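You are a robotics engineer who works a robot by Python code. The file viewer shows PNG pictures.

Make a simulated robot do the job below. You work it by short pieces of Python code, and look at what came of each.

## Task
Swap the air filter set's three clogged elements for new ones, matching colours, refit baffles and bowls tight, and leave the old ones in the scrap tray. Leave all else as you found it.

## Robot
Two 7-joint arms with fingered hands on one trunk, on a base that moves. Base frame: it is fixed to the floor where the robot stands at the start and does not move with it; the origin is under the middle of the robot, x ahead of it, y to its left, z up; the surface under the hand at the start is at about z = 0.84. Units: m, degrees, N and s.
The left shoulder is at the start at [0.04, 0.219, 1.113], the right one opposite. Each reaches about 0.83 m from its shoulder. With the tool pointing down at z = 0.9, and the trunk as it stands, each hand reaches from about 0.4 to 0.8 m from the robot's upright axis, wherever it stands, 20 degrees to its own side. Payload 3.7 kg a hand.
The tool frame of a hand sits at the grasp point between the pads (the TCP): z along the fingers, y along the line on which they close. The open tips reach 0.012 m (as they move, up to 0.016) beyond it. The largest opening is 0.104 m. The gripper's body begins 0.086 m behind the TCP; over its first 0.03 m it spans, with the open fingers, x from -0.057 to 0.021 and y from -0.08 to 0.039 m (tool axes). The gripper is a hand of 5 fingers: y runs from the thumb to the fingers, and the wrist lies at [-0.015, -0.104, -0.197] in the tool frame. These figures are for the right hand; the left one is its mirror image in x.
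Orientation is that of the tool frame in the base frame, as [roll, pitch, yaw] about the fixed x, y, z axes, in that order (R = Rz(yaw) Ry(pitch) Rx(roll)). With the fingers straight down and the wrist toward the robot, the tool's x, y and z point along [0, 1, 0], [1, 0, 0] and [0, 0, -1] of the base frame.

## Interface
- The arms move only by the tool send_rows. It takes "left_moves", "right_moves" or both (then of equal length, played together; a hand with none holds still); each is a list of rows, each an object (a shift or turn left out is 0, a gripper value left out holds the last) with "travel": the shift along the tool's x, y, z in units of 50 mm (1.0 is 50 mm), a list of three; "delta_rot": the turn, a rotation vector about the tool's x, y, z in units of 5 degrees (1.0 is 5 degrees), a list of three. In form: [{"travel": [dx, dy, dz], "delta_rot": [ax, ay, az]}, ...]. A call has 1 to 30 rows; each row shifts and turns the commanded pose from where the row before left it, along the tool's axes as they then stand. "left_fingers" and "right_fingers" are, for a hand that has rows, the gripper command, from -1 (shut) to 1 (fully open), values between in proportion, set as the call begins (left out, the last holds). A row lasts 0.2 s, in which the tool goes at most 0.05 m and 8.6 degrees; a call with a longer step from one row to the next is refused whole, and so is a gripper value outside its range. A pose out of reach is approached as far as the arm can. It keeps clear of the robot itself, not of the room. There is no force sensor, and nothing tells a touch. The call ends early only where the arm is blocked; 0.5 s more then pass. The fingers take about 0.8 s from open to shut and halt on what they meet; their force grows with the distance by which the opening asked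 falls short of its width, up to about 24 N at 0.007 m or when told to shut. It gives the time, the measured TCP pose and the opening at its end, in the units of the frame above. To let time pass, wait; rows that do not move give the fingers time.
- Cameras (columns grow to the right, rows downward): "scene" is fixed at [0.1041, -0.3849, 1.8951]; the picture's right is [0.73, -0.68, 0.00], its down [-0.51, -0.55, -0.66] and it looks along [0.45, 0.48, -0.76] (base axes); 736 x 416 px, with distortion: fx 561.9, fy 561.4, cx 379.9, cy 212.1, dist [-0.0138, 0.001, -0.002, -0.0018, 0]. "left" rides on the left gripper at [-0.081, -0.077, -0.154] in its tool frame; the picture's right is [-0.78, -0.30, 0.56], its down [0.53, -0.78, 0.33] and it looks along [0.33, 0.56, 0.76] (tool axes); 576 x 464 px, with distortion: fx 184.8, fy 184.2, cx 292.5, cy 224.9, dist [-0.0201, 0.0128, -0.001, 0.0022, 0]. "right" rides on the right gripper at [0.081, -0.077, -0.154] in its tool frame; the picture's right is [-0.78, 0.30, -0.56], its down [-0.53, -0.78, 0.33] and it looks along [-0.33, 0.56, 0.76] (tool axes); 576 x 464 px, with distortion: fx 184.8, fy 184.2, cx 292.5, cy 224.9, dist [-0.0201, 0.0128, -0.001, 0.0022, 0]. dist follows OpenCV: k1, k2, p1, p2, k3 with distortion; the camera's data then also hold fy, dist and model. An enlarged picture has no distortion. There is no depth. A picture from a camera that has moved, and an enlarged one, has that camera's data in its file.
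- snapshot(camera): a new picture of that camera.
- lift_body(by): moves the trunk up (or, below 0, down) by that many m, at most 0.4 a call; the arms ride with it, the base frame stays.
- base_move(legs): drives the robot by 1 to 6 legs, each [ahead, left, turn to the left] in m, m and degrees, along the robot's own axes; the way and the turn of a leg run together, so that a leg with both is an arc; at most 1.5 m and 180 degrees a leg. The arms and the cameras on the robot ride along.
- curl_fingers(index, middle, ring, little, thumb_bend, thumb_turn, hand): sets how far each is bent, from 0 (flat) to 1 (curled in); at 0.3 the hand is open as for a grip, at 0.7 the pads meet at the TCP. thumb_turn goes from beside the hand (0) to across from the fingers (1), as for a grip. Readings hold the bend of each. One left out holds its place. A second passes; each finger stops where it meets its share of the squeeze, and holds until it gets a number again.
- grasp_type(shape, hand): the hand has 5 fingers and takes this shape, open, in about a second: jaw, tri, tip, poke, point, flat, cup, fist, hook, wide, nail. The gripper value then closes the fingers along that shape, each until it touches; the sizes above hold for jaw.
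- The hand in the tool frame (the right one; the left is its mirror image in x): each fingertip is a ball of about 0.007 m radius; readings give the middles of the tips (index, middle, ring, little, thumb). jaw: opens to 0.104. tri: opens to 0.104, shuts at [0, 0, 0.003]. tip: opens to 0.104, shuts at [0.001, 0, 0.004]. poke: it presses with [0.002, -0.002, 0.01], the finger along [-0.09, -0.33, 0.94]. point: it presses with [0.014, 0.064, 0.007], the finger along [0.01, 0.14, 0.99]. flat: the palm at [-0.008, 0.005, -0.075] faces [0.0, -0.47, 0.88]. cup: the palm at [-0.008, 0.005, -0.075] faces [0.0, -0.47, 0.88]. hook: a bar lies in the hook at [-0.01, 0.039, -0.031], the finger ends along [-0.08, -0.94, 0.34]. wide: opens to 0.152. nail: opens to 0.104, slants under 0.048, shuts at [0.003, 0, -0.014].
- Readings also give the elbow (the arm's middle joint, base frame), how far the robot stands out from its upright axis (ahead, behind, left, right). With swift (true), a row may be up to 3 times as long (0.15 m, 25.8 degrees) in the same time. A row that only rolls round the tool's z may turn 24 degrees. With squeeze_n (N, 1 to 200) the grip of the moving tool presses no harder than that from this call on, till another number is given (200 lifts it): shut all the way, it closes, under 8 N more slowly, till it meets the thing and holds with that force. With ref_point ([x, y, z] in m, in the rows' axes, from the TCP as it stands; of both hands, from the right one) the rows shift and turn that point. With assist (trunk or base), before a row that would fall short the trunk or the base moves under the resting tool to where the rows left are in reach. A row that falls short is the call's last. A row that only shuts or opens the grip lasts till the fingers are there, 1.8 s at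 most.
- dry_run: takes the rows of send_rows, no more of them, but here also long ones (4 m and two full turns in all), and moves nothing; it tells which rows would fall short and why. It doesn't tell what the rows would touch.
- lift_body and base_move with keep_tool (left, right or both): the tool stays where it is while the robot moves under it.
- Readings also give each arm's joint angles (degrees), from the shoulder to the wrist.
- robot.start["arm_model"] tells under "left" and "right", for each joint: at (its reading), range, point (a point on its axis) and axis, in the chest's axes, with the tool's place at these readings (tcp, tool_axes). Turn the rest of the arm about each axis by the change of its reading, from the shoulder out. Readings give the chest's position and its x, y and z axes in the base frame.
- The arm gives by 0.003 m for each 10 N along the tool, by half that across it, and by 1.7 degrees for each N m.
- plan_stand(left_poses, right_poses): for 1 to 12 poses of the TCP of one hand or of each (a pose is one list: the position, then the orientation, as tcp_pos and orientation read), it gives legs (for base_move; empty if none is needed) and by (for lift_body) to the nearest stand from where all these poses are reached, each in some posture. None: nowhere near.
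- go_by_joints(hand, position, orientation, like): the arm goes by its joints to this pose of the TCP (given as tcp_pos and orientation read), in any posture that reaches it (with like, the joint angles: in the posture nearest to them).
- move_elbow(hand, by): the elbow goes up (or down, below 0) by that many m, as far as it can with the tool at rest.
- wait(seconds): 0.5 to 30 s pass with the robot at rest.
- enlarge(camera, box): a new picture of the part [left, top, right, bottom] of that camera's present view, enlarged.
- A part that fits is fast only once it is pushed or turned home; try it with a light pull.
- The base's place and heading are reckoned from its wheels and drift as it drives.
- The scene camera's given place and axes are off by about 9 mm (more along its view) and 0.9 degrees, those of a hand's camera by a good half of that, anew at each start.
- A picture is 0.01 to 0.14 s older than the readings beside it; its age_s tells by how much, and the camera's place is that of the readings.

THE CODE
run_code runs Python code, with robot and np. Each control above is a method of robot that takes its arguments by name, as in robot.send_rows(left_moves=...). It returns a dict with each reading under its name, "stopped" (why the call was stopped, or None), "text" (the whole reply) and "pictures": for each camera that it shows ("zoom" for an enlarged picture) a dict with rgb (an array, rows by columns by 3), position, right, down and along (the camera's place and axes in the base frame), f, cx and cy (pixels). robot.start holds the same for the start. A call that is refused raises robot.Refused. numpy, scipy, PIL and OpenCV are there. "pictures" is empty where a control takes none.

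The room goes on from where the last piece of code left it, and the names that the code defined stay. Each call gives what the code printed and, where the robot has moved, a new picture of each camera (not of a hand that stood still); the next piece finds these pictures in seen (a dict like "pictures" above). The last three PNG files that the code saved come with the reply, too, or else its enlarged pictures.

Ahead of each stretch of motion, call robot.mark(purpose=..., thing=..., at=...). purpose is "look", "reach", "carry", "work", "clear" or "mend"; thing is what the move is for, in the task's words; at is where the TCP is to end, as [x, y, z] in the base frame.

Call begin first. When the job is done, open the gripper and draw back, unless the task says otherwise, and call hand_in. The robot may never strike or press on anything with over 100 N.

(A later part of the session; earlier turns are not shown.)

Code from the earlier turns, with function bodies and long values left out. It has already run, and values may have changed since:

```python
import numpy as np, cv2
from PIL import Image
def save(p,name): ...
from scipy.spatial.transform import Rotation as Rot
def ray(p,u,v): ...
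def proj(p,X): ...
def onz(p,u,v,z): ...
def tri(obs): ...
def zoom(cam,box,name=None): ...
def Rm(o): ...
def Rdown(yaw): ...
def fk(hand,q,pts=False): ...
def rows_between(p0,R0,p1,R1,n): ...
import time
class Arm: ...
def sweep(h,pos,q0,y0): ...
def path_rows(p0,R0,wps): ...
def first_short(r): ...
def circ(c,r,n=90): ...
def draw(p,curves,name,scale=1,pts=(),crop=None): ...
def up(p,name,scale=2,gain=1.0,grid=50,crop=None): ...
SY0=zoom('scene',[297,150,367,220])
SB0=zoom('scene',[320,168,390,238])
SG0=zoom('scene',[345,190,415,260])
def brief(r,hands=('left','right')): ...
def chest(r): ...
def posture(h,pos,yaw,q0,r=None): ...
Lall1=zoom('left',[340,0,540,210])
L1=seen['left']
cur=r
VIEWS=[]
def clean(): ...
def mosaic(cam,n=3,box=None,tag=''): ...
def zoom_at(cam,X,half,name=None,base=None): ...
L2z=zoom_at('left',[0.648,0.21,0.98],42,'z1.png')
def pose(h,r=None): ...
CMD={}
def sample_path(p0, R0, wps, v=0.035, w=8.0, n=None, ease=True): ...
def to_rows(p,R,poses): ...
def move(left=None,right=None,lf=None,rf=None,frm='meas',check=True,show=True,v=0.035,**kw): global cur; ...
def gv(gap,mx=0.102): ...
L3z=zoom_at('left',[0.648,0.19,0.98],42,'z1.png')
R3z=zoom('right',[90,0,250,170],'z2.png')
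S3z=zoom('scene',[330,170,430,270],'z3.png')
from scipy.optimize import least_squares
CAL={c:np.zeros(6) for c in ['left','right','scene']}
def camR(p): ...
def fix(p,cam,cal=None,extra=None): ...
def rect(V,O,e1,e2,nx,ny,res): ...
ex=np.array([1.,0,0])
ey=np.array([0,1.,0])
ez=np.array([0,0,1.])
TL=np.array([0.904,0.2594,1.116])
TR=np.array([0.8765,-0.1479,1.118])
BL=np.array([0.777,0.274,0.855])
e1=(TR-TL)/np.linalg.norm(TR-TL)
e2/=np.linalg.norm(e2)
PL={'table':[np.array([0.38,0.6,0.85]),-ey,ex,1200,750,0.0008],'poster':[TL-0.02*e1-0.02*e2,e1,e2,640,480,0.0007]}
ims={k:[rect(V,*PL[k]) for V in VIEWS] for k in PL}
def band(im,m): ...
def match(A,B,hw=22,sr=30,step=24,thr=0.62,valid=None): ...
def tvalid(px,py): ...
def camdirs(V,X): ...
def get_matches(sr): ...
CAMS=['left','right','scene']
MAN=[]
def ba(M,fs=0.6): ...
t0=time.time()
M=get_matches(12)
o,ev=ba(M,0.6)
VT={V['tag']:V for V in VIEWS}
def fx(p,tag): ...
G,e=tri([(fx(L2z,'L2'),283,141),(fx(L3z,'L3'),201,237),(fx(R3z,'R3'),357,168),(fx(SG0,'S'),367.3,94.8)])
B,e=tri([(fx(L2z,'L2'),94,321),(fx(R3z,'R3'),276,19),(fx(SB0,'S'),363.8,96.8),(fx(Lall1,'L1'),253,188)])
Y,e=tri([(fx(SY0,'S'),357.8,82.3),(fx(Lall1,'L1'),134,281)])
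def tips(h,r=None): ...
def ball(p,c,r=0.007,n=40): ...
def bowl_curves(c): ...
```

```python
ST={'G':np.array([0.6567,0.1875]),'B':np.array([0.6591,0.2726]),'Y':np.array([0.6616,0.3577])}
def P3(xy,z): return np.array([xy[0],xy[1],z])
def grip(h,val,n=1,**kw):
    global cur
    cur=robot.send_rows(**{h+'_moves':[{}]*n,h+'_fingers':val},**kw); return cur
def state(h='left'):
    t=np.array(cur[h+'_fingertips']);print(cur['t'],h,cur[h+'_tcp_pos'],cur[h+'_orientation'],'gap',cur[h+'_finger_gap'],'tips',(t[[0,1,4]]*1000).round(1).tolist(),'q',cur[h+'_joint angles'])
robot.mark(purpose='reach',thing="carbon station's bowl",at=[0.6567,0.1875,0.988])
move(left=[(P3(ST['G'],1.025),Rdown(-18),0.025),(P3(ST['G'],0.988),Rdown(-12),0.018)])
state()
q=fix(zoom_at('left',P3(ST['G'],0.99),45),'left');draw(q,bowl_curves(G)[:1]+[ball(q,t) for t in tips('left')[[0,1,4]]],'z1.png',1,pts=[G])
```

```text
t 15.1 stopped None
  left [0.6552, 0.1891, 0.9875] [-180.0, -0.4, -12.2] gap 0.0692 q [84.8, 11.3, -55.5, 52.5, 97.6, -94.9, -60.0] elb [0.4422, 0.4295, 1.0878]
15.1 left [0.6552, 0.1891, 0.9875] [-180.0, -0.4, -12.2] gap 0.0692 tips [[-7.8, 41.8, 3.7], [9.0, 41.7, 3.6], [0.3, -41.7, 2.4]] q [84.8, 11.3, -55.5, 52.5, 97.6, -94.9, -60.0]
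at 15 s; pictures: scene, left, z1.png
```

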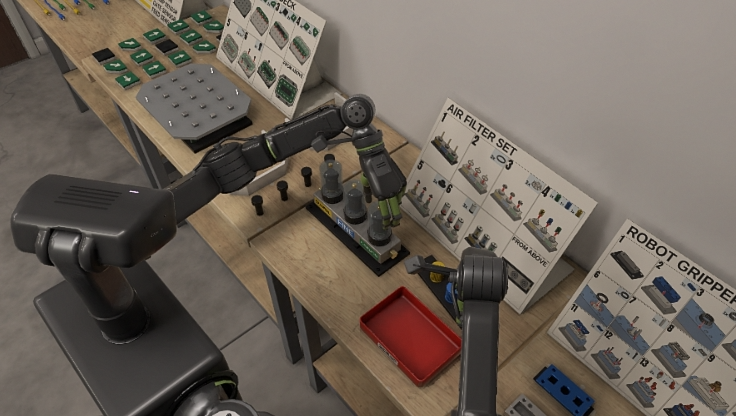

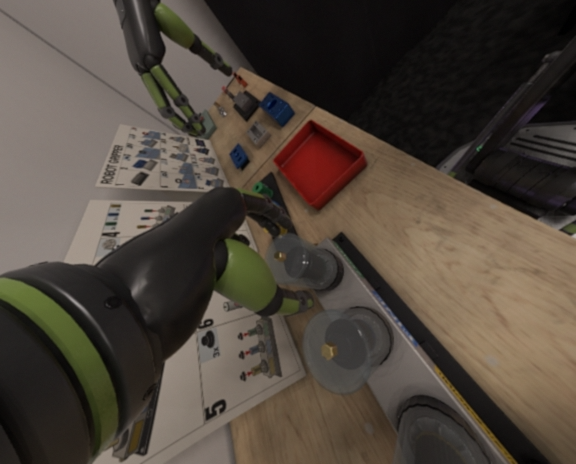

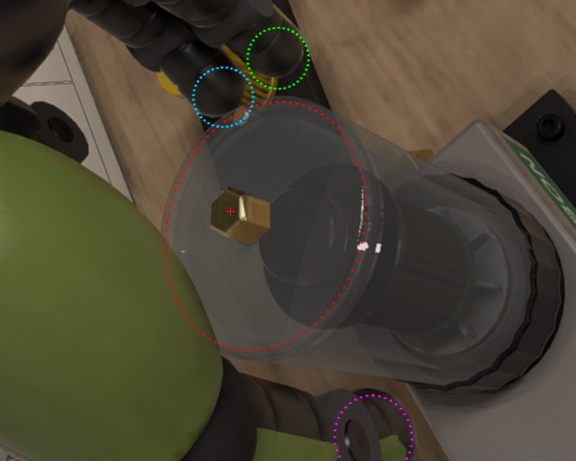

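```python
mosaic('left',3,tag='L4'); VT={V['tag']:V for V in VIEWS}
L4z=zoom_at('left',G,39)
def vi(tag): return [V['tag'] for V in VIEWS].index(tag)
def crop(p,u,v,h=40,s=5,gain=1.4):
    u=int(round(u));v=int(round(v));im=cv2.copyMakeBorder(p['rgb'],h,h,h,h,cv2.BORDER_CONSTANT)[v:v+2*h+1,u:u+2*h+1]
    im=(255*(im/255.)**(1/gain)).astype(np.uint8)
    im=cv2.resize(im,None,fx=s,fy=s,interpolation=cv2.INTER_CUBIC);c=(2*h+1)*s//2
    cv2.drawMarker(im,(c,c),(255,0,0),cv2.MARKER_CROSS,10,1);return im
u,v=proj(fix(L4z,'left'),G);print(u,v)
Image.fromarray(np.hstack([crop(L2z,283,141),crop(L3z,201,237),crop(L4z,u,v),crop(SG0,367,95)])).save('z1.png')
```

```text
282.84338175973085 226.5266224769603
at 15 s; pictures: z1.png
```

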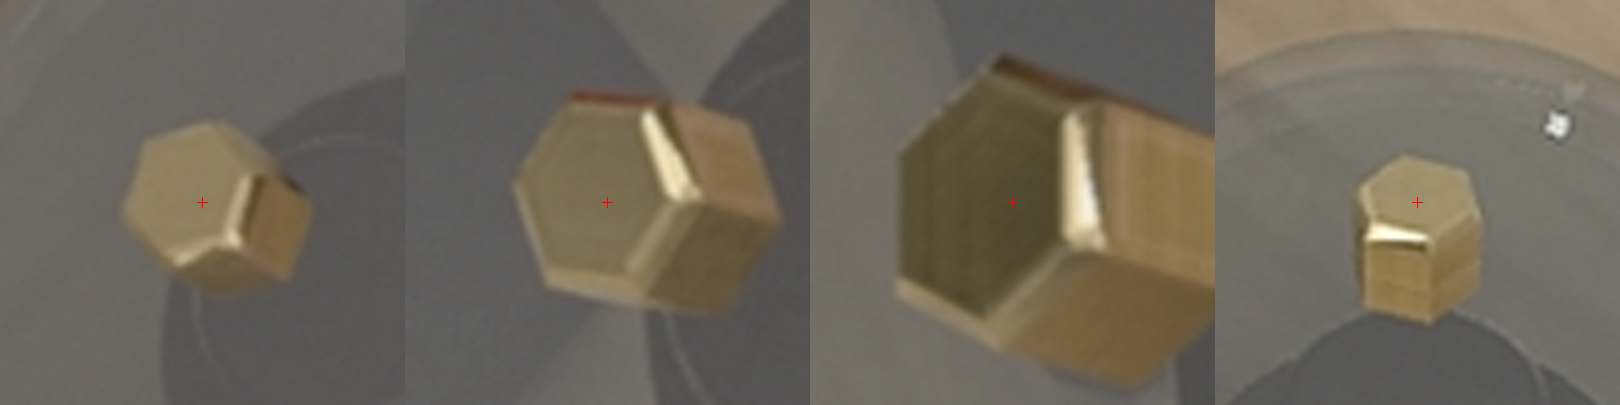

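```python
MAN=[[(vi('L2'),L2z,280.2,138.6),(vi('L3'),L3z,198,234.6),(vi('L4'),L4z,277,225.6),(vi('S'),SG0,367,93.4)]]
M=get_matches(8);o,ev=ba(M,0.5);print(o);print((ev*1000).round(1))
G,e=tri([(fx(t,VIEWS[i]['tag']),u,v) for i,t,u,v in MAN[0]]);print(G,np.array(e)*1000)
B,e=tri([(fx(L2z,'L2'),92,319),(fx(R3z,'R3'),276,19),(fx(SB0,'S'),363.5,95.5),(fx(Lall1,'L1'),253,187.5)]);print(B,np.array(e)*1000)
Y,e=tri([(fx(SY0,'S'),357.5,81),(fx(Lall1,'L1'),134,280.5)]);print(Y,np.array(e)*1000)
```

```text
left [0.1  0.27 0.35] [ 1.1  0.4 -2.9] sd [1.3 0.9 1.8]
right [-0.63  0.11 -0.03] [ 0.5 -4.   9. ] sd [1.4 1.  1.8]
scene [-0.13  0.68  0.13] [  1.1  -8.6 -15.8] sd [1.4 1.7 2.4]
table z 0.8436 0.0025
t:L2-R2:131/0.24 t:L2-S:299/0.14 t:L2-L3:68/0.18 t:L2-R3:300/0.18 t:L2-L1:258/0.36 t:L2-L4:272/0.17 t:R2-S:84/0.15 t:R2-L3:36/0.14 t:R2-R3:161/0.20 t:R2-L1:55/0.19 t:R2-L4:61/0.27 t:S-L3:51/0.13 t:S-R3:250/0.10 t:S-L1:231/0.28 t:S-L4:198/0.16 t:L3-R3:56/0.15 t:L3-L1:21/0.19 t:L3-L4:61/0.16 t:R3-L1:181/0.19 t:R3-L4:235/0.13 t:L1-L4:151/0.28 p:L2-R2:100/0.09 p:L2-S:94/0.09 p:L2-L3:3/0.41 p:L2-R3:102/0.10 p:L2-L1:26/0.07 p:L2-L4:29/0.07 p:R2-S:78/0.05 p:R2-L3:3/0.30 p:R2-R3:88/0.04 p:R2-L1:28/0.09 p:R2-L4:32/0.09 p:S-L3:3/0.35 p:S-R3:82/0.08 p:S-L1:22/0.09 p:S-L4:21/0.09 p:L3-R3:3/0.14 p:R3-L1:31/0.08 p:R3-L4:28/0.08 p:L1-L4:17/0.09
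[[ 1.1 -0.9  0.9 -0.4  0.2 -0.3]
 [-0.8 -0.5  0.1 -0.  -0.  -0.1]
 [-0.   0.   0.   0.  -0.  -0. ]
 [-0.5 -0.2  0.2  0.  -0.2 -0.3]
 [ 0.4  0.6 -0.1  0.  -0.   0.2]
 [-0.3  0.4  0.1  0.4 -0.1  0.1]
 [-0.3  0.8 -0.9 -0.   0.1  0.5]]
[0.657  0.1872 1.008 ] [0.1958 0.1587 0.1199 0.1612]
[0.6595 0.2728 1.0081] [0.8574 0.6483 0.2933 0.6305]
[0.6618 0.3584 1.0078] [0.9429 0.9429]
at 15 s; pictures: none, as the robot has not moved
```

```python
ST={'G':np.array([0.6570,0.1872]),'B':np.array([0.6594,0.2724]),'Y':np.array([0.6618,0.3576])}
def yaw_of(R): return np.degrees(np.arctan2(R[1,0],R[0,0]))
def roll(h,deg,dz=0.0,step=15,first=None,**kw):
    # turn about the vertical by deg (positive = anticlockwise from above), rising by dz
    global cur
    n=max(1,int(np.ceil(abs(deg)/step+(0.9 if abs(deg)>step else 0))));w=np.ones(n)
    if n>2: w[0]=0.5;w[-1]=0.6
    w/=w.sum()
    rows=[{'travel':[0,0,float(-dz*x/0.05)],'delta_rot':[0,0,float(-deg*x/5)]} for x in w]
    d=robot.dry_run(**{h+'_moves':rows})
    if 'fall short' in d['text']: print(d['text'][:400]);raise RuntimeError('short')
    cur=robot.send_rows(**{h+'_moves':rows},**kw)
    p,R=CMD[h];CMD[h]=(p+np.array([0,0,dz]),Rot.from_euler('z',deg,degrees=True).as_matrix()@R)
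    if cur['stopped']: print('STOPPED',cur['stopped'])
    return cur
def dev(h='left'):
    p,R=pose(h);pc,Rc=CMD[h];return ((p-pc)*1000).round(1),np.degrees(Rot.from_matrix(R@Rc.T).as_rotvec()).round(2)
move(left=[(P3(ST['G'],0.988),Rdown(-12))],show=False);state();print(dev())
grip('left',-1);state();print(dev(),cur['left_bend'])
A0=zoom_at('left',G,45,'z1.png')
robot.mark(purpose='work',thing="carbon station's bowl",at=[0.657,0.1872,0.988])
roll('left',40,0.0003,step=8);state();print(dev())
A1=zoom_at('left',G,45,'z2.png');A2=zoom('scene',[330,170,430,270],'z3.png')
```

```text
16.4 left [0.657, 0.1866, 0.9887] [179.7, 0.0, -11.8] gap 0.0692 tips [[-7.8, 41.8, 3.7], [9.0, 41.7, 3.6], [0.3, -41.7, 2.4]] q [85.0, 10.7, -55.4, 51.0, 97.6, -94.9, -60.3]
(array([ 0. , -0.6,  0.7]), array([-0.29,  0.06,  0.2 ]))
18.2 left [0.6575, 0.1868, 0.9885] [179.7, 0.0, -11.7] gap 0.0401 tips [[-9.1, 27.7, 4.8], [8.7, 28.0, 3.7], [-0.1, -30.4, 3.4]] q [85.0, 10.7, -55.4, 51.0, 97.6, -94.8, -60.2]
(array([ 0.5, -0.4,  0.5]), array([-0.29,  0.06,  0.3 ])) [0.54, 0.54, 0.99, 1.0, 0.55, 1.0]
19.8 left [0.6588, 0.1875, 0.9887] [179.8, 0.1, 28.2] gap 0.0389 tips [[-9.1, 27.7, 4.8], [9.2, 28.0, 4.1], [0.8, -31.0, 2.9]] q [80.9, 21.7, -58.8, 78.6, 81.2, -78.0, -10.1]
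(array([1.8, 0.3, 0.4]), array([-0.22, -0.01,  0.2 ]))
at 20 s; pictures: scene, left, z1.png, z2.png, z3.png
```

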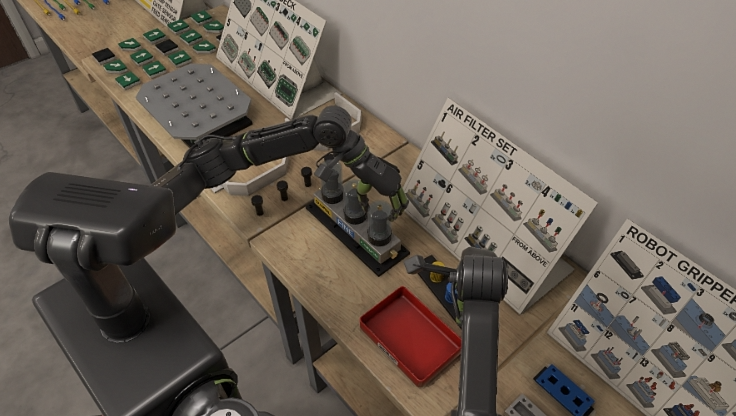

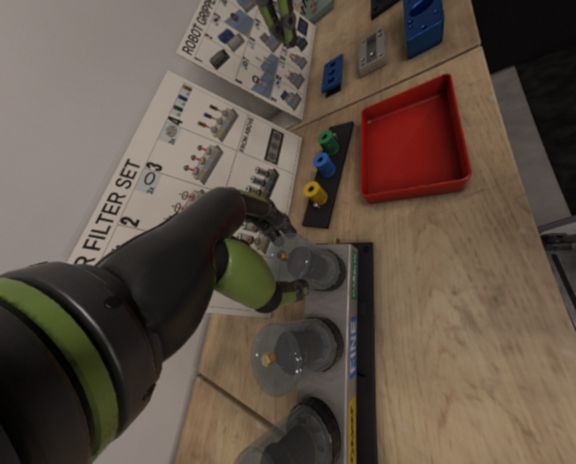

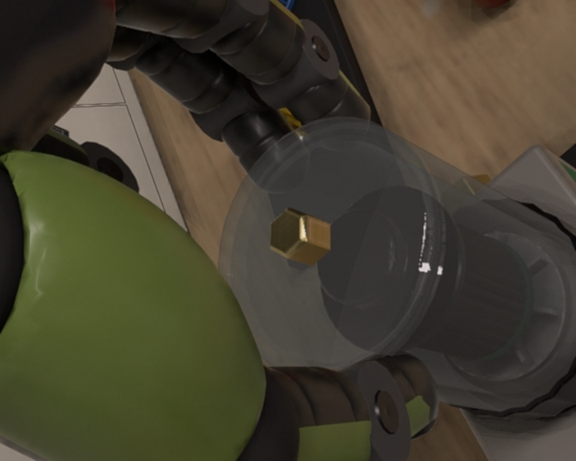

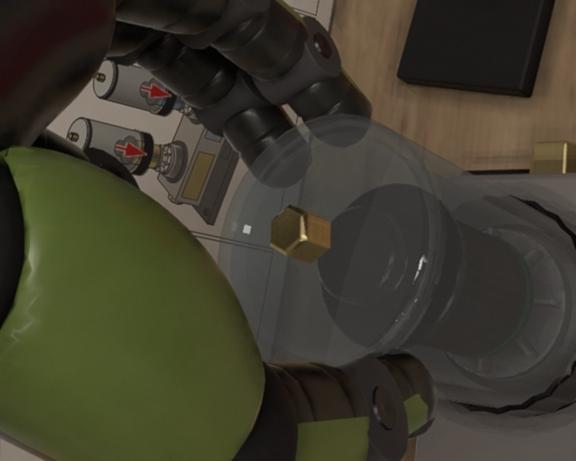

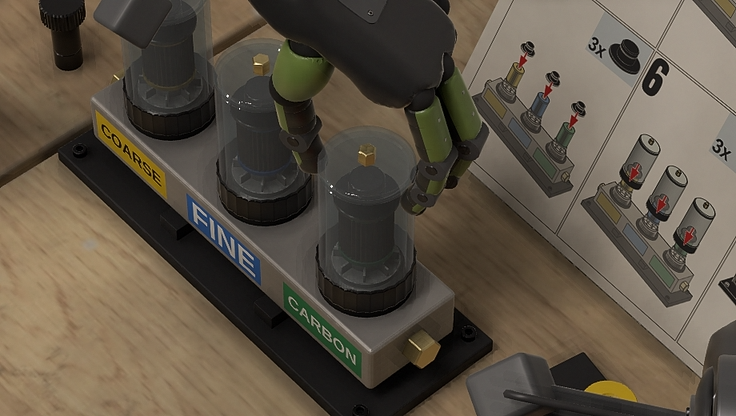

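```python
roll('left',120,0.001,step=15);state();print(dev())
mosaic('left',3,tag='L5')
A3=zoom_at('left',G,45,'z1.png');SG1=zoom('scene',[345,190,415,260])
Image.fromarray(np.hstack([SG0['rgb'][:,250:490],SG1['rgb'][:,250:490]])).resize((960,832),Image.BICUBIC).save('z2.png')
R3b=zoom('right',[90,0,250,170],'z3.png')
```

```text
22.0 left [0.6589, 0.1882, 0.9899] [179.8, 0.2, 148.3] gap 0.0383 tips [[-9.1, 27.7, 4.8], [8.5, 28.1, 4.1], [-0.6, -29.4, 3.3]] q [101.5, 0.6, -91.7, 66.1, 67.8, -112.1, 116.6]
(array([1.9, 1. , 0.6]), array([ 0.06, -0.28,  0.3 ]))
at 22 s; pictures: scene, left, z1.png, z2.png, z3.png
```

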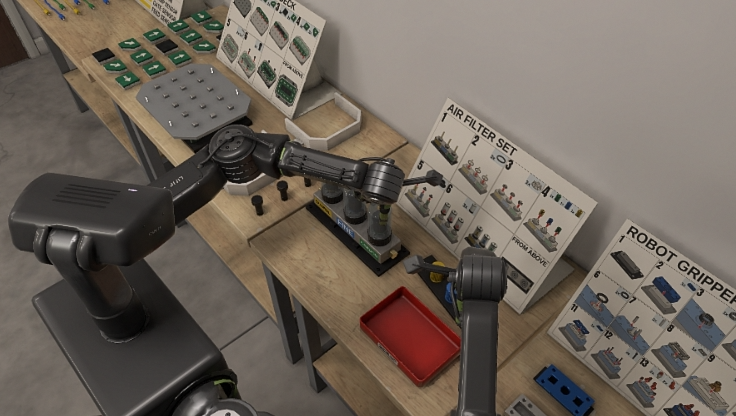

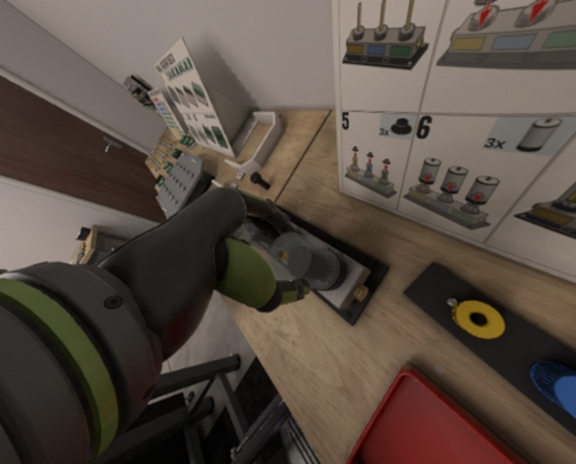

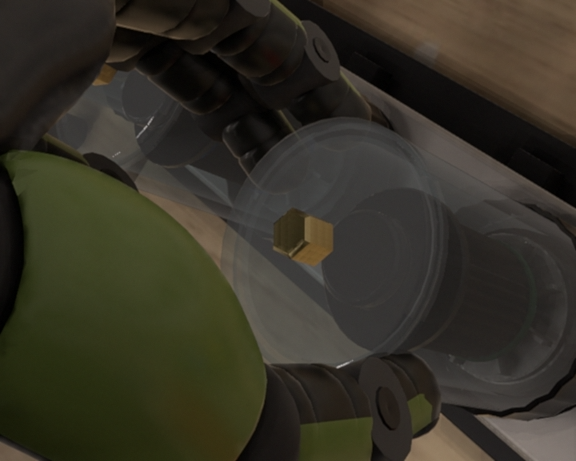

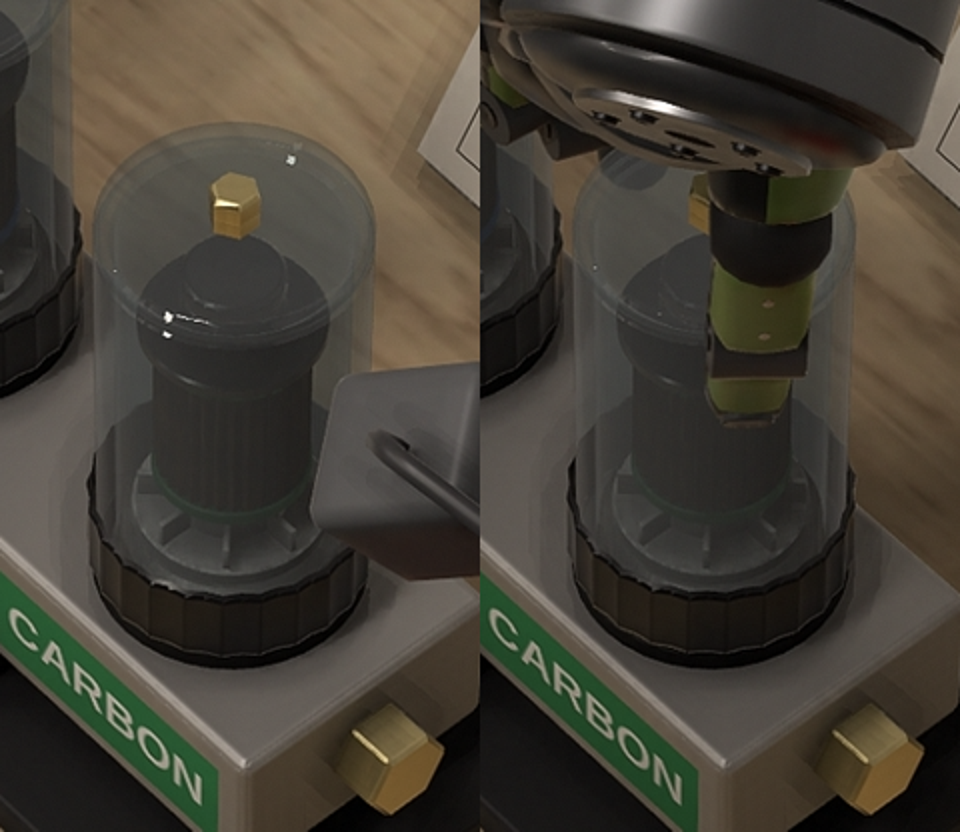

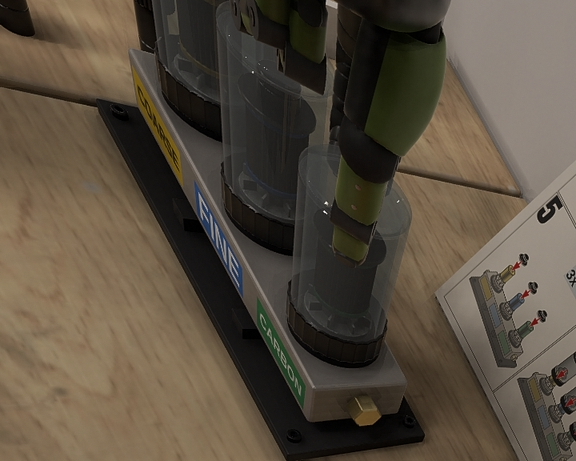

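```python
M=get_matches(8);o,ev=ba(M,0.5);print((ev*1000).round(1));VT={V['tag']:V for V in VIEWS}
G,e=tri([(fx(t,VIEWS[i]['tag']),u,v) for i,t,u,v in MAN[0]]);print(G,np.array(e)*1000)
from scipy.ndimage import map_coordinates,gaussian_filter1d
def unwrap(p,cam,xy,r,z0,z1,half=50,dz=0.0001):
    q=fix(p,cam);a0=np.arctan2(q['position'][1]-xy[1],q['position'][0]-xy[0])
    a=a0+np.radians(np.arange(-half,half+1,0.5));z=np.arange(z0,z1,dz)
    X=np.stack(np.broadcast_arrays(xy[0]+r*np.cos(a)[None],xy[1]+r*np.sin(a)[None],z[:,None]),-1)
    uv=proj(q,X);g=p['rgb'].astype(float).mean(2)
    return z,map_coordinates(g,[uv[...,1],uv[...,0]],order=1)
import matplotlib;matplotlib.use('Agg');import matplotlib.pyplot as plt
plt.figure(figsize=(9,4))
for p,k in [(SG0,'G'),(SG1,'G'),(SB0,'B'),(SY0,'Y')]:
    z,U=unwrap(p,'scene',ST[k],0.0278,0.895,0.93,35);plt.plot(z,U.mean(1))
plt.grid();plt.savefig('z1.png')
```

```text
left [0.14 0.34 0.42] [ 0.8  0.5 -2.4] sd [1.3 0.8 1.8]
right [-0.67  0.12  0.01] [ 0.8 -3.7  9.1] sd [1.4 0.9 1.8]
scene [-0.15  0.7   0.17] [  1.1  -8.6 -16.8] sd [1.3 1.6 2.2]
table z 0.8431 0.0024
[[ 1.  -1.3  0.4 -0.1 -0.1 -0.6]
 [-0.9 -0.4  0.1  0.  -0.1  0. ]
 [-0.   0.   0.   0.  -0.  -0. ]
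 [-0.5 -0.3 -0.8 -0.   0.1 -0.1]
 [ 0.4  0.5 -0.1 -0.   0.1  0.1]
 [-0.4  0.1 -0.4  0.4 -0.2  0.1]
 [-0.3  0.1 -1.5  0.1  0.2  0.4]
 [ 0.4  1.6  2.6 -0.4 -0.   0.3]]
[0.6573 0.1869 1.0077] [0.1736 0.1447 0.124  0.1516]
Traceback (most recent call last):
  File "code27", line 11, in <module>
    import matplotlib;matplotlib.use('Agg');import matplotlib.pyplot as plt
    ^^^^^^^^^^^^^^^^^
ModuleNotFoundError: No module named 'matplotlib'
at 22 s; pictures: none, as the robot has not moved
```

```python
def plot(curves,name,W=900,H=360):
    im=np.full((H,W,3),255,np.uint8);xs=np.concatenate([c[0] for c in curves]);ys=np.concatenate([c[1] for c in curves])
    cols=[(200,0,0),(0,150,0),(0,0,220),(200,0,200),(0,160,160),(0,0,0)]
    for i,(x,y) in enumerate(curves):
        P=np.c_[(x-xs.min())/np.ptp(xs)*(W-1),H-20-(y-ys.min())/np.ptp(ys)*(H-30)].astype(np.int32);cv2.polylines(im,[P],False,cols[i%6],1,cv2.LINE_AA)
    for t in np.linspace(xs.min(),xs.max(),8)[:-1]: u=int((t-xs.min())/np.ptp(xs)*(W-1));cv2.putText(im,'|%.4f'%t,(u,H-4),0,0.4,(0,0,0),1)
    Image.fromarray(im).save(name)
C=[]
for p,k in [(SG0,'G'),(SG1,'G'),(SB0,'B'),(SY0,'Y')]:
    z,U=unwrap(p,'scene',ST[k],0.0278,0.895,0.93,35);C.append((z,U.mean(1)))
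plot(C,'z1.png')
```

```text
at 22 s; pictures: z1.png
```

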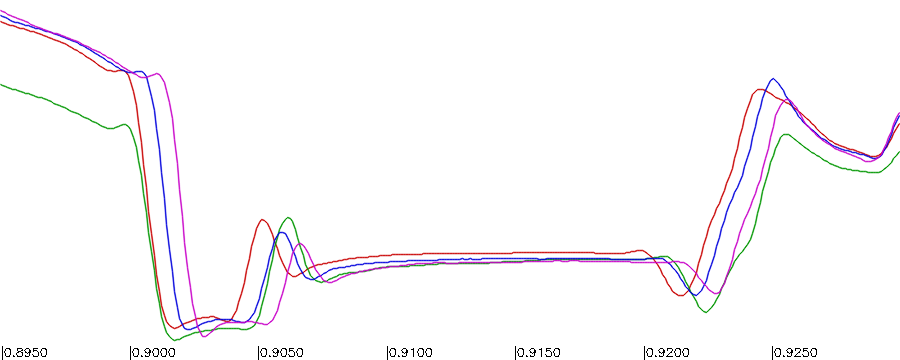

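```python
ST={'G':np.array([0.6575,0.1871]),'B':np.array([0.6599,0.2729]),'Y':np.array([0.6623,0.3587])}
SBOX={'G':[345,190,415,260],'B':[320,168,390,238],'Y':[297,150,367,220]}
SREF={'G':SG0,'B':SB0,'Y':SY0}
def rise(k,p=None):
    p=p or zoom('scene',SBOX[k])
    z,U0=unwrap(SREF[k],'scene',ST[k],0.0278,0.89,0.96,35);z,U=unwrap(p,'scene',ST[k],0.0278,0.89,0.96,35)
    a=gaussian_filter1d(np.log(U0.mean(1)+5),3,order=1);b=gaussian_filter1d(np.log(U.mean(1)+5),3,order=1)
    i0,i1=135,365;t=a[i0:i1];sh=np.arange(-20,250)
    c=[np.corrcoef(t,b[i0+s:i1+s])[0,1] for s in sh];j=int(np.argmax(c))
    return round(sh[j]*0.1,1),round(c[j],2),p
def back(h,deg,val,dz=0.0,dxy=(0,0),step=20):
    # open the fingers and swing back round the part
    global cur
    n=int(np.ceil(abs(deg)/step+0.9));w=np.ones(n);w[0]=0.5;w[-1]=0.6;w/=w.sum()
    p,R=CMD[h];poses=[(p,R)];s=np.cumsum(w);d=np.array([dxy[0],dxy[1],dz])
    poses+=[(p+d*x,Rot.from_euler('z',deg*x,degrees=True).as_matrix()@R) for x in s]
    rows=to_rows(p,R,poses)
    for r_ in rows: r_['delta_rot'][0]=r_['delta_rot'][1]=0.0
    dd=robot.dry_run(**{h+'_moves':rows})
    if 'fall short' in dd['text']: print(dd['text'][:400]);raise RuntimeError('short')
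    cur=robot.send_rows(**{h+'_moves':rows,h+'_fingers':val});CMD[h]=poses[-1]
    if cur['stopped']: print('STOPPED',cur['stopped']);raise RuntimeError
print(rise('G',SG1)[:2])
back('left',-160,gv(0.064),dz=-0.0005,dxy=(-0.0003,0));state();print(dev(),rise('G')[:2])
grip('left',-1);state()
roll('left',160,0.0026);state();print(dev());a,b,p=rise('G');print(a,b);save(p,'z1.png')
```

```text
(np.float64(0.9), np.float64(0.98))
25.3 left [0.6582, 0.187, 0.9896] [179.6, -0.1, -12.0] gap 0.068 tips [[-9.5, 39.9, 4.4], [9.4, 39.8, 4.5], [0.3, -40.5, 3.9]] q [90.3, 13.4, -70.6, 50.9, 111.2, -88.0, -62.4]
(array([ 1.5, -0.2,  0.8]), array([-0.41, -0.01, -0.  ])) (np.float64(0.9), np.float64(0.98))
27.6 left [0.6582, 0.1872, 0.9893] [179.7, 0.1, -11.9] gap 0.0392 tips [[-9.2, 26.4, 3.4], [8.8, 26.9, 4.4], [-0.6, -30.9, 3.3]] q [90.4, 13.2, -70.7, 50.5, 111.2, -88.2, -62.5]
30.5 left [0.6597, 0.1874, 0.9893] [179.6, 0.1, 148.5] gap 0.0381 tips [[-9.2, 26.4, 3.4], [8.8, 26.9, 4.4], [0.6, -31.2, 3.1]] q [105.1, 0.1, -97.5, 65.7, 73.8, -108.7, 117.9]
(array([ 3. ,  0.2, -2.1]), array([ 0.29, -0.3 ,  0.5 ]))
1.9 0.98
at 30 s; pictures: scene, z1.png
```

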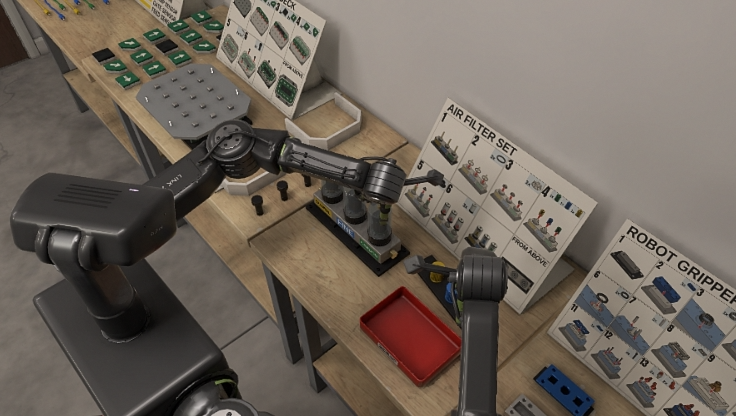

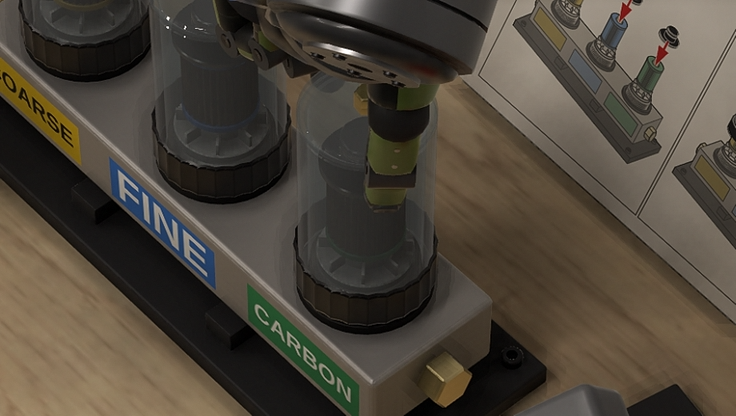

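```python
tot=320
for i in range(2):
    back('left',-160,gv(0.064),dz=-0.0016);state();print(dev())
    grip('left',-1)
    roll('left',160,0.0025);tot+=160;state();a,b,p=rise('G');print(dev(),tot,a,b);save(p,'z1.png')
    if a>tot/360*2.1+0.7 or b<0.8: break
```

```text
33.6 left [0.6587, 0.1865, 0.9885] [179.5, 0.2, -11.8] gap 0.0663 tips [[-9.7, 40.4, 4.3], [8.9, 40.1, 4.2], [-0.2, -40.8, 3.0]] q [91.6, 13.6, -72.8, 50.6, 113.5, -87.5, -62.4]
(array([ 2. , -0.7, -1.3]), array([-0.45,  0.3 ,  0.2 ]))
38.1 left [0.6588, 0.1873, 0.9917] [179.6, 0.1, 148.4] gap 0.0386 tips [[-9.4, 27.3, 3.5], [10.0, 27.7, 4.3], [0.8, -31.0, 3.0]] q [106.9, 0.0, -99.5, 65.8, 76.2, -107.4, 118.0]
(array([ 2.1,  0.1, -0.6]), array([ 0.29, -0.3 ,  0.4 ])) 480 2.7 0.96
41.2 left [0.659, 0.1856, 0.9905] [179.7, 0.1, -11.7] gap 0.0665 tips [[-9.3, 40.0, 4.3], [8.9, 39.2, 4.0], [0.3, -41.3, 3.4]] q [92.2, 13.7, -74.0, 50.4, 114.5, -87.0, -62.7]
(array([ 2.3, -1.6, -0.2]), array([-0.27,  0.16,  0.3 ]))
45.5 left [0.6587, 0.1887, 0.9919] [-180.0, 0.2, 148.1] gap 0.0387 tips [[-8.6, 28.1, 4.0], [8.8, 25.2, 4.1], [-0.3, -30.8, 3.4]] q [108.1, 0.1, -101.8, 66.4, 78.6, -105.6, 118.1]
(array([ 2. ,  1.5, -1.3]), array([-0.11, -0.17,  0.1 ])) 640 3.6 0.95
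at 46 s; pictures: scene, z1.png
```

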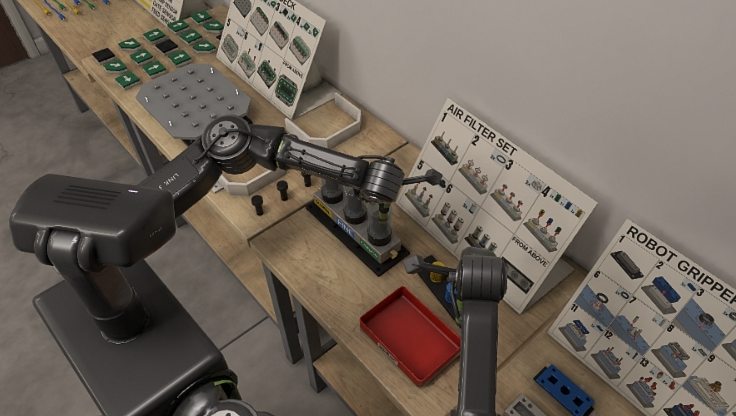

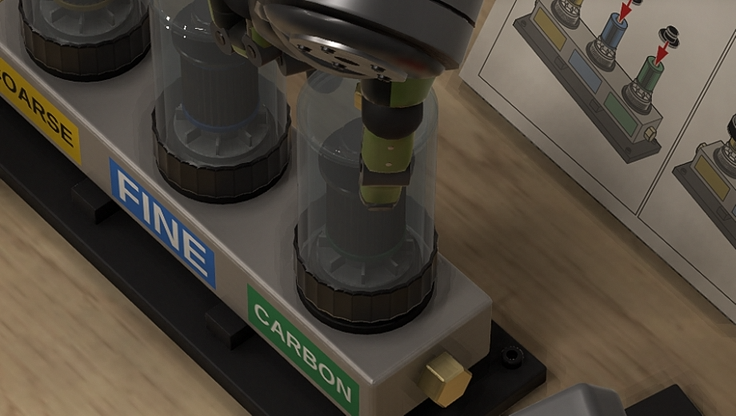

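```python
ex_=0.0016
for i in range(3):
    back('left',-160,gv(0.064),dz=-ex_)
    grip('left',-1);ex_=0.002
    roll('left',160,0.0009+ex_);tot+=160;state();a,b,p=rise('G');print(dev(),tot,a,b);save(p,'z1.png')
    if a>tot/360*2.0+0.6 or a<tot/360*2.0-0.4 or b<0.8: break
```

```text
52.8 left [0.659, 0.1878, 0.9918] [179.8, 0.1, 148.2] gap 0.0383 tips [[-9.1, 27.4, 3.5], [9.8, 28.1, 3.1], [1.1, -30.5, 3.5]] q [109.0, -0.4, -103.2, 66.0, 79.9, -105.0, 118.4]
(array([ 2.3,  0.6, -2.7]), array([ 0.12, -0.19,  0.2 ])) 800 4.4 0.95
60.7 left [0.6597, 0.1884, 0.9944] [179.8, -0.1, 148.4] gap 0.0386 tips [[-9.2, 26.6, 4.1], [8.9, 26.8, 3.9], [1.7, -30.8, 3.2]] q [109.6, -0.8, -104.3, 65.4, 81.1, -104.4, 118.3]
(array([ 3. ,  1.2, -1. ]), array([ 0.22, -0.02,  0.4 ])) 960 5.3 0.96
69.4 left [0.6572, 0.1851, 0.9988] [-179.9, -0.1, 147.8] gap 0.0378 tips [[-8.8, 28.5, 4.0], [9.5, 26.1, 4.1], [-2.8, -31.2, 2.9]] q [111.2, -1.0, -105.9, 65.8, 83.4, -103.3, 118.1]
(array([ 0.5, -2.1,  2.5]), array([-0.03,  0.14, -0.2 ])) 1120 6.3 0.73
at 69 s; pictures: scene, left, z1.png
```

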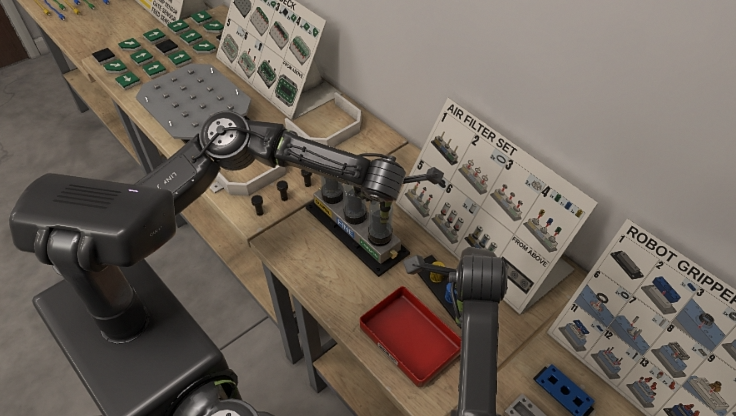

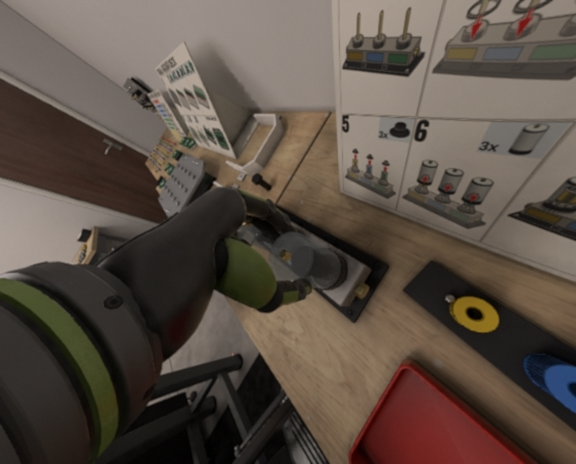

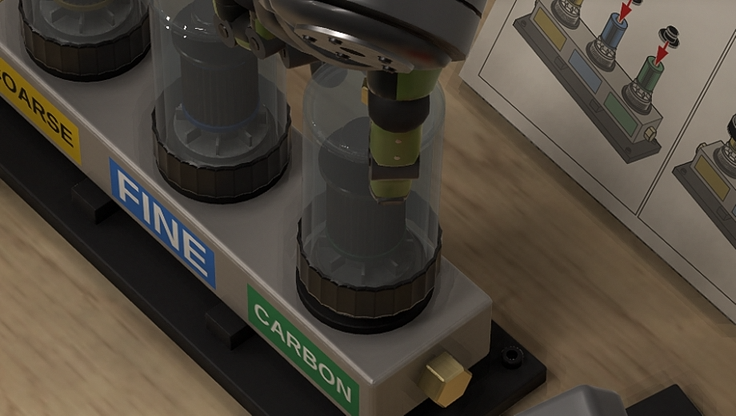

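```python
r=robot.snapshot(camera='left');print({k:r[k] for k in r if k.startswith('left')})
A4=zoom_at('left',G+[0,0,0.008],45,'z1.png');R3c=zoom('right',[90,0,250,170],'z2.png')
def intool(p,u,v,zt,h='left'):
    # pixel of the hand camera -> point in the tool frame at tool z = zt
    P,R=pose(h);o,d=ray(fix(p,h),u,v);o=R.T@(o-P);d=R.T@d;return o+d*(zt-o[2])/d[2]
print(cur['text'])
```

```text
{}
t: 69.4
left_tcp_pos: [0.6572, 0.1851, 0.9988]
left_orientation: [-179.9, -0.1, 147.8]
left_finger_gap: 0.0378
left_shape: tri
left_bend: [0.54, 0.56, 1.0, 1.0, 0.55, 0.99]
left_fingertips: [[-0.0088, 0.0285, 0.004], [0.0095, 0.0261, 0.0041], [0.025, -0.0048, -0.0652], [0.0375, -0.0055, -0.0715], [-0.0028, -0.0312, 0.0029]]
left_joint angles: [111.2, -1.0, -105.9, 65.8, 83.4, -103.3, 118.1]
left_elbow: [0.4223, 0.359, 1.2169]
right_tcp_pos: [0.5997, -0.0996, 1.0523]
right_orientation: [-179.9, 0.0, 121.8]
right_finger_gap: 0.1035
right_shape: jaw
right_bend: [0.3, 0.3, 0.3, 0.3, 0.3, 0.97]
right_fingertips: [[0.0057, 0.058, 0.003], [-0.0107, 0.0595, 0.0043], [-0.0277, 0.0594, 0.0001], [-0.0431, 0.0575, -0.0197], [0.0004, -0.0593, 0.0021]]
right_joint angles: [91.9, 61.1, -64.8, 101.1, -89.8, 79.3, -171.0]
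right_elbow: [0.2975, -0.3262, 1.1206]
left joints allow a turn about the tool's z of: [170.0, -30.0]
trunk travel left (down, up): [-0.345, 0.127]
robot x, y, heading: [0.0842, 0.1625, 0.1]
stands out: [0.612, 0.371, 0.275, 0.563]
chest position: [0.1002, 0.1623, 1.1074]
chest axes: [[1.0, 0.0014, -0.0098], [-0.0013, 1.0, 0.001], [0.0098, -0.001, 1.0]]
at 69 s; pictures: z1.png, z2.png
```

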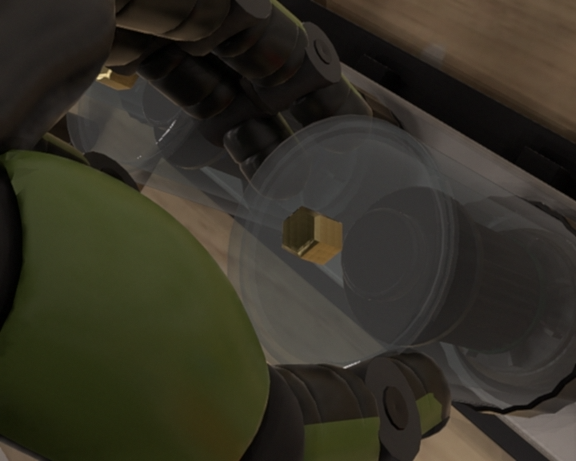

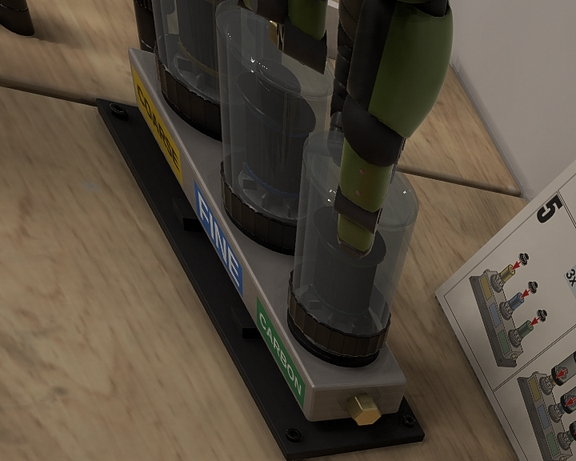

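```python
print(CMD['left'][0])
robot.mark(purpose='carry',thing="carbon station's bowl",at=[0.535,0.17,0.927])
p,R=CMD['left']
move(left=[(p+[-0.001,0.001,0.012],R,0.008),(p+[-0.001,0.001,0.10],R,0.025)],frm='cmd');state();print(dev())
A5=zoom_at('left',pose('left')[0]-[0,0,0.02],50,'z1.png');R3c=zoom('right',[90,0,250,170],'z2.png');SGo=zoom('scene',SBOX['G'],'z3.png')
```

```text
[0.6567 0.1872 0.9963]
t 71.1 stopped None
  left [0.6577, 0.1882, 1.0966] [-180.0, -0.2, 147.9] gap 0.0373 q [116.8, -3.2, -96.9, 55.2, 80.8, -112.5, 106.8] elb [0.4124, 0.3469, 1.2465]
71.1 left [0.6577, 0.1882, 1.0966] [-180.0, -0.2, 147.9] gap 0.0373 tips [[-8.8, 28.5, 4.0], [9.8, 26.5, 4.1], [0.1, -31.3, 3.3]] q [116.8, -3.2, -96.9, 55.2, 80.8, -112.5, 106.8]
(array([2. , 0. , 0.3]), array([ 0.11,  0.17, -0.1 ]))
at 71 s; pictures: scene, left, z1.png, z2.png, z3.png
```

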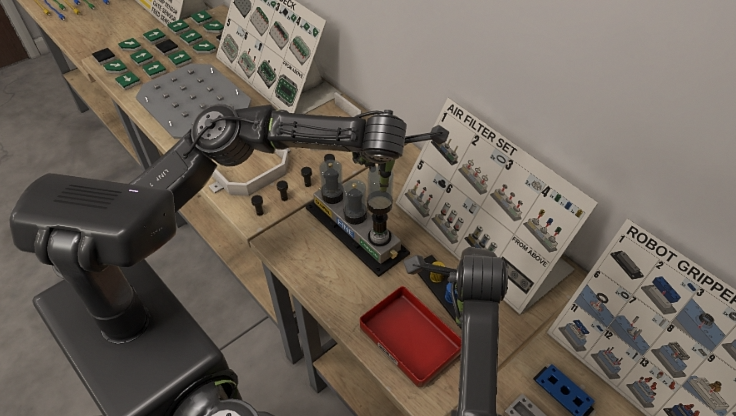

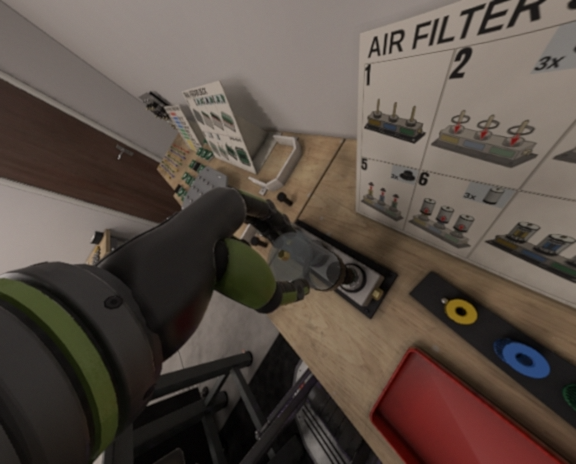

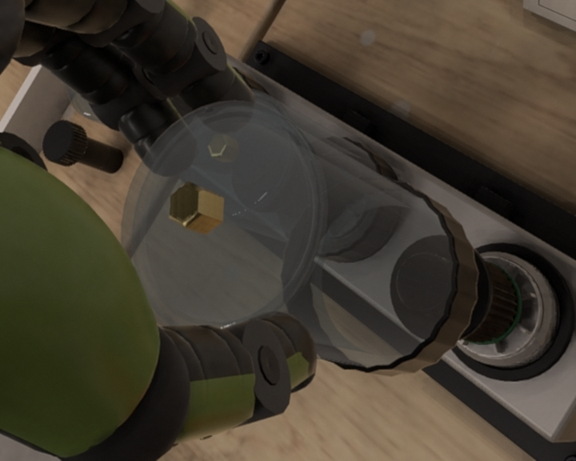

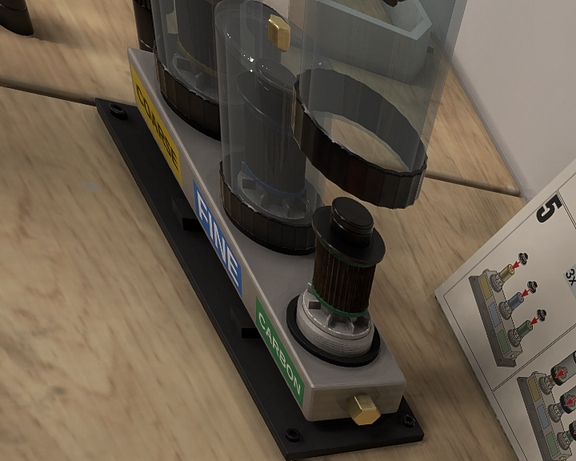

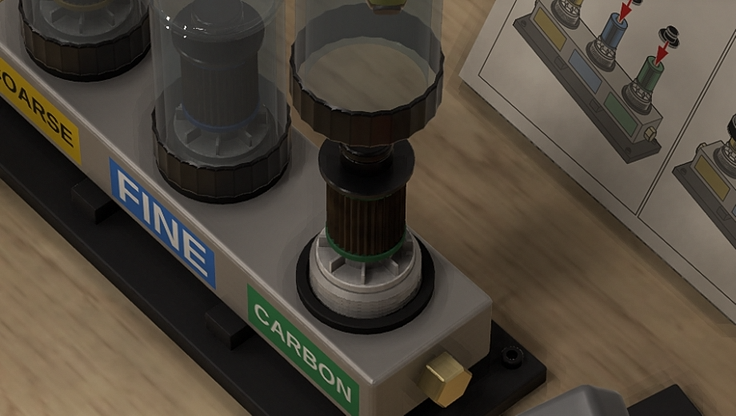

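```python
p,R=pose('left')
def cyl(c,r,z0,z1): return [circ([c[0],c[1],z0],r),circ([c[0],c[1],z1],r)]
cv=cyl(p,0.028,p[2]-0.0837,p[2]-0.0657)+cyl(ST['G'],0.0175,0.970,0.973)+cyl(ST['G'],0.009,0.975,0.985)
draw(fix(SGo,'scene'),cv,'z1.png',2);draw(fix(R3c,'right'),cv,'z2.png',2);draw(fix(A5,'left'),cv,'z3.png',2)
```

```text
at 71 s; pictures: z1.png, z2.png, z3.png
```

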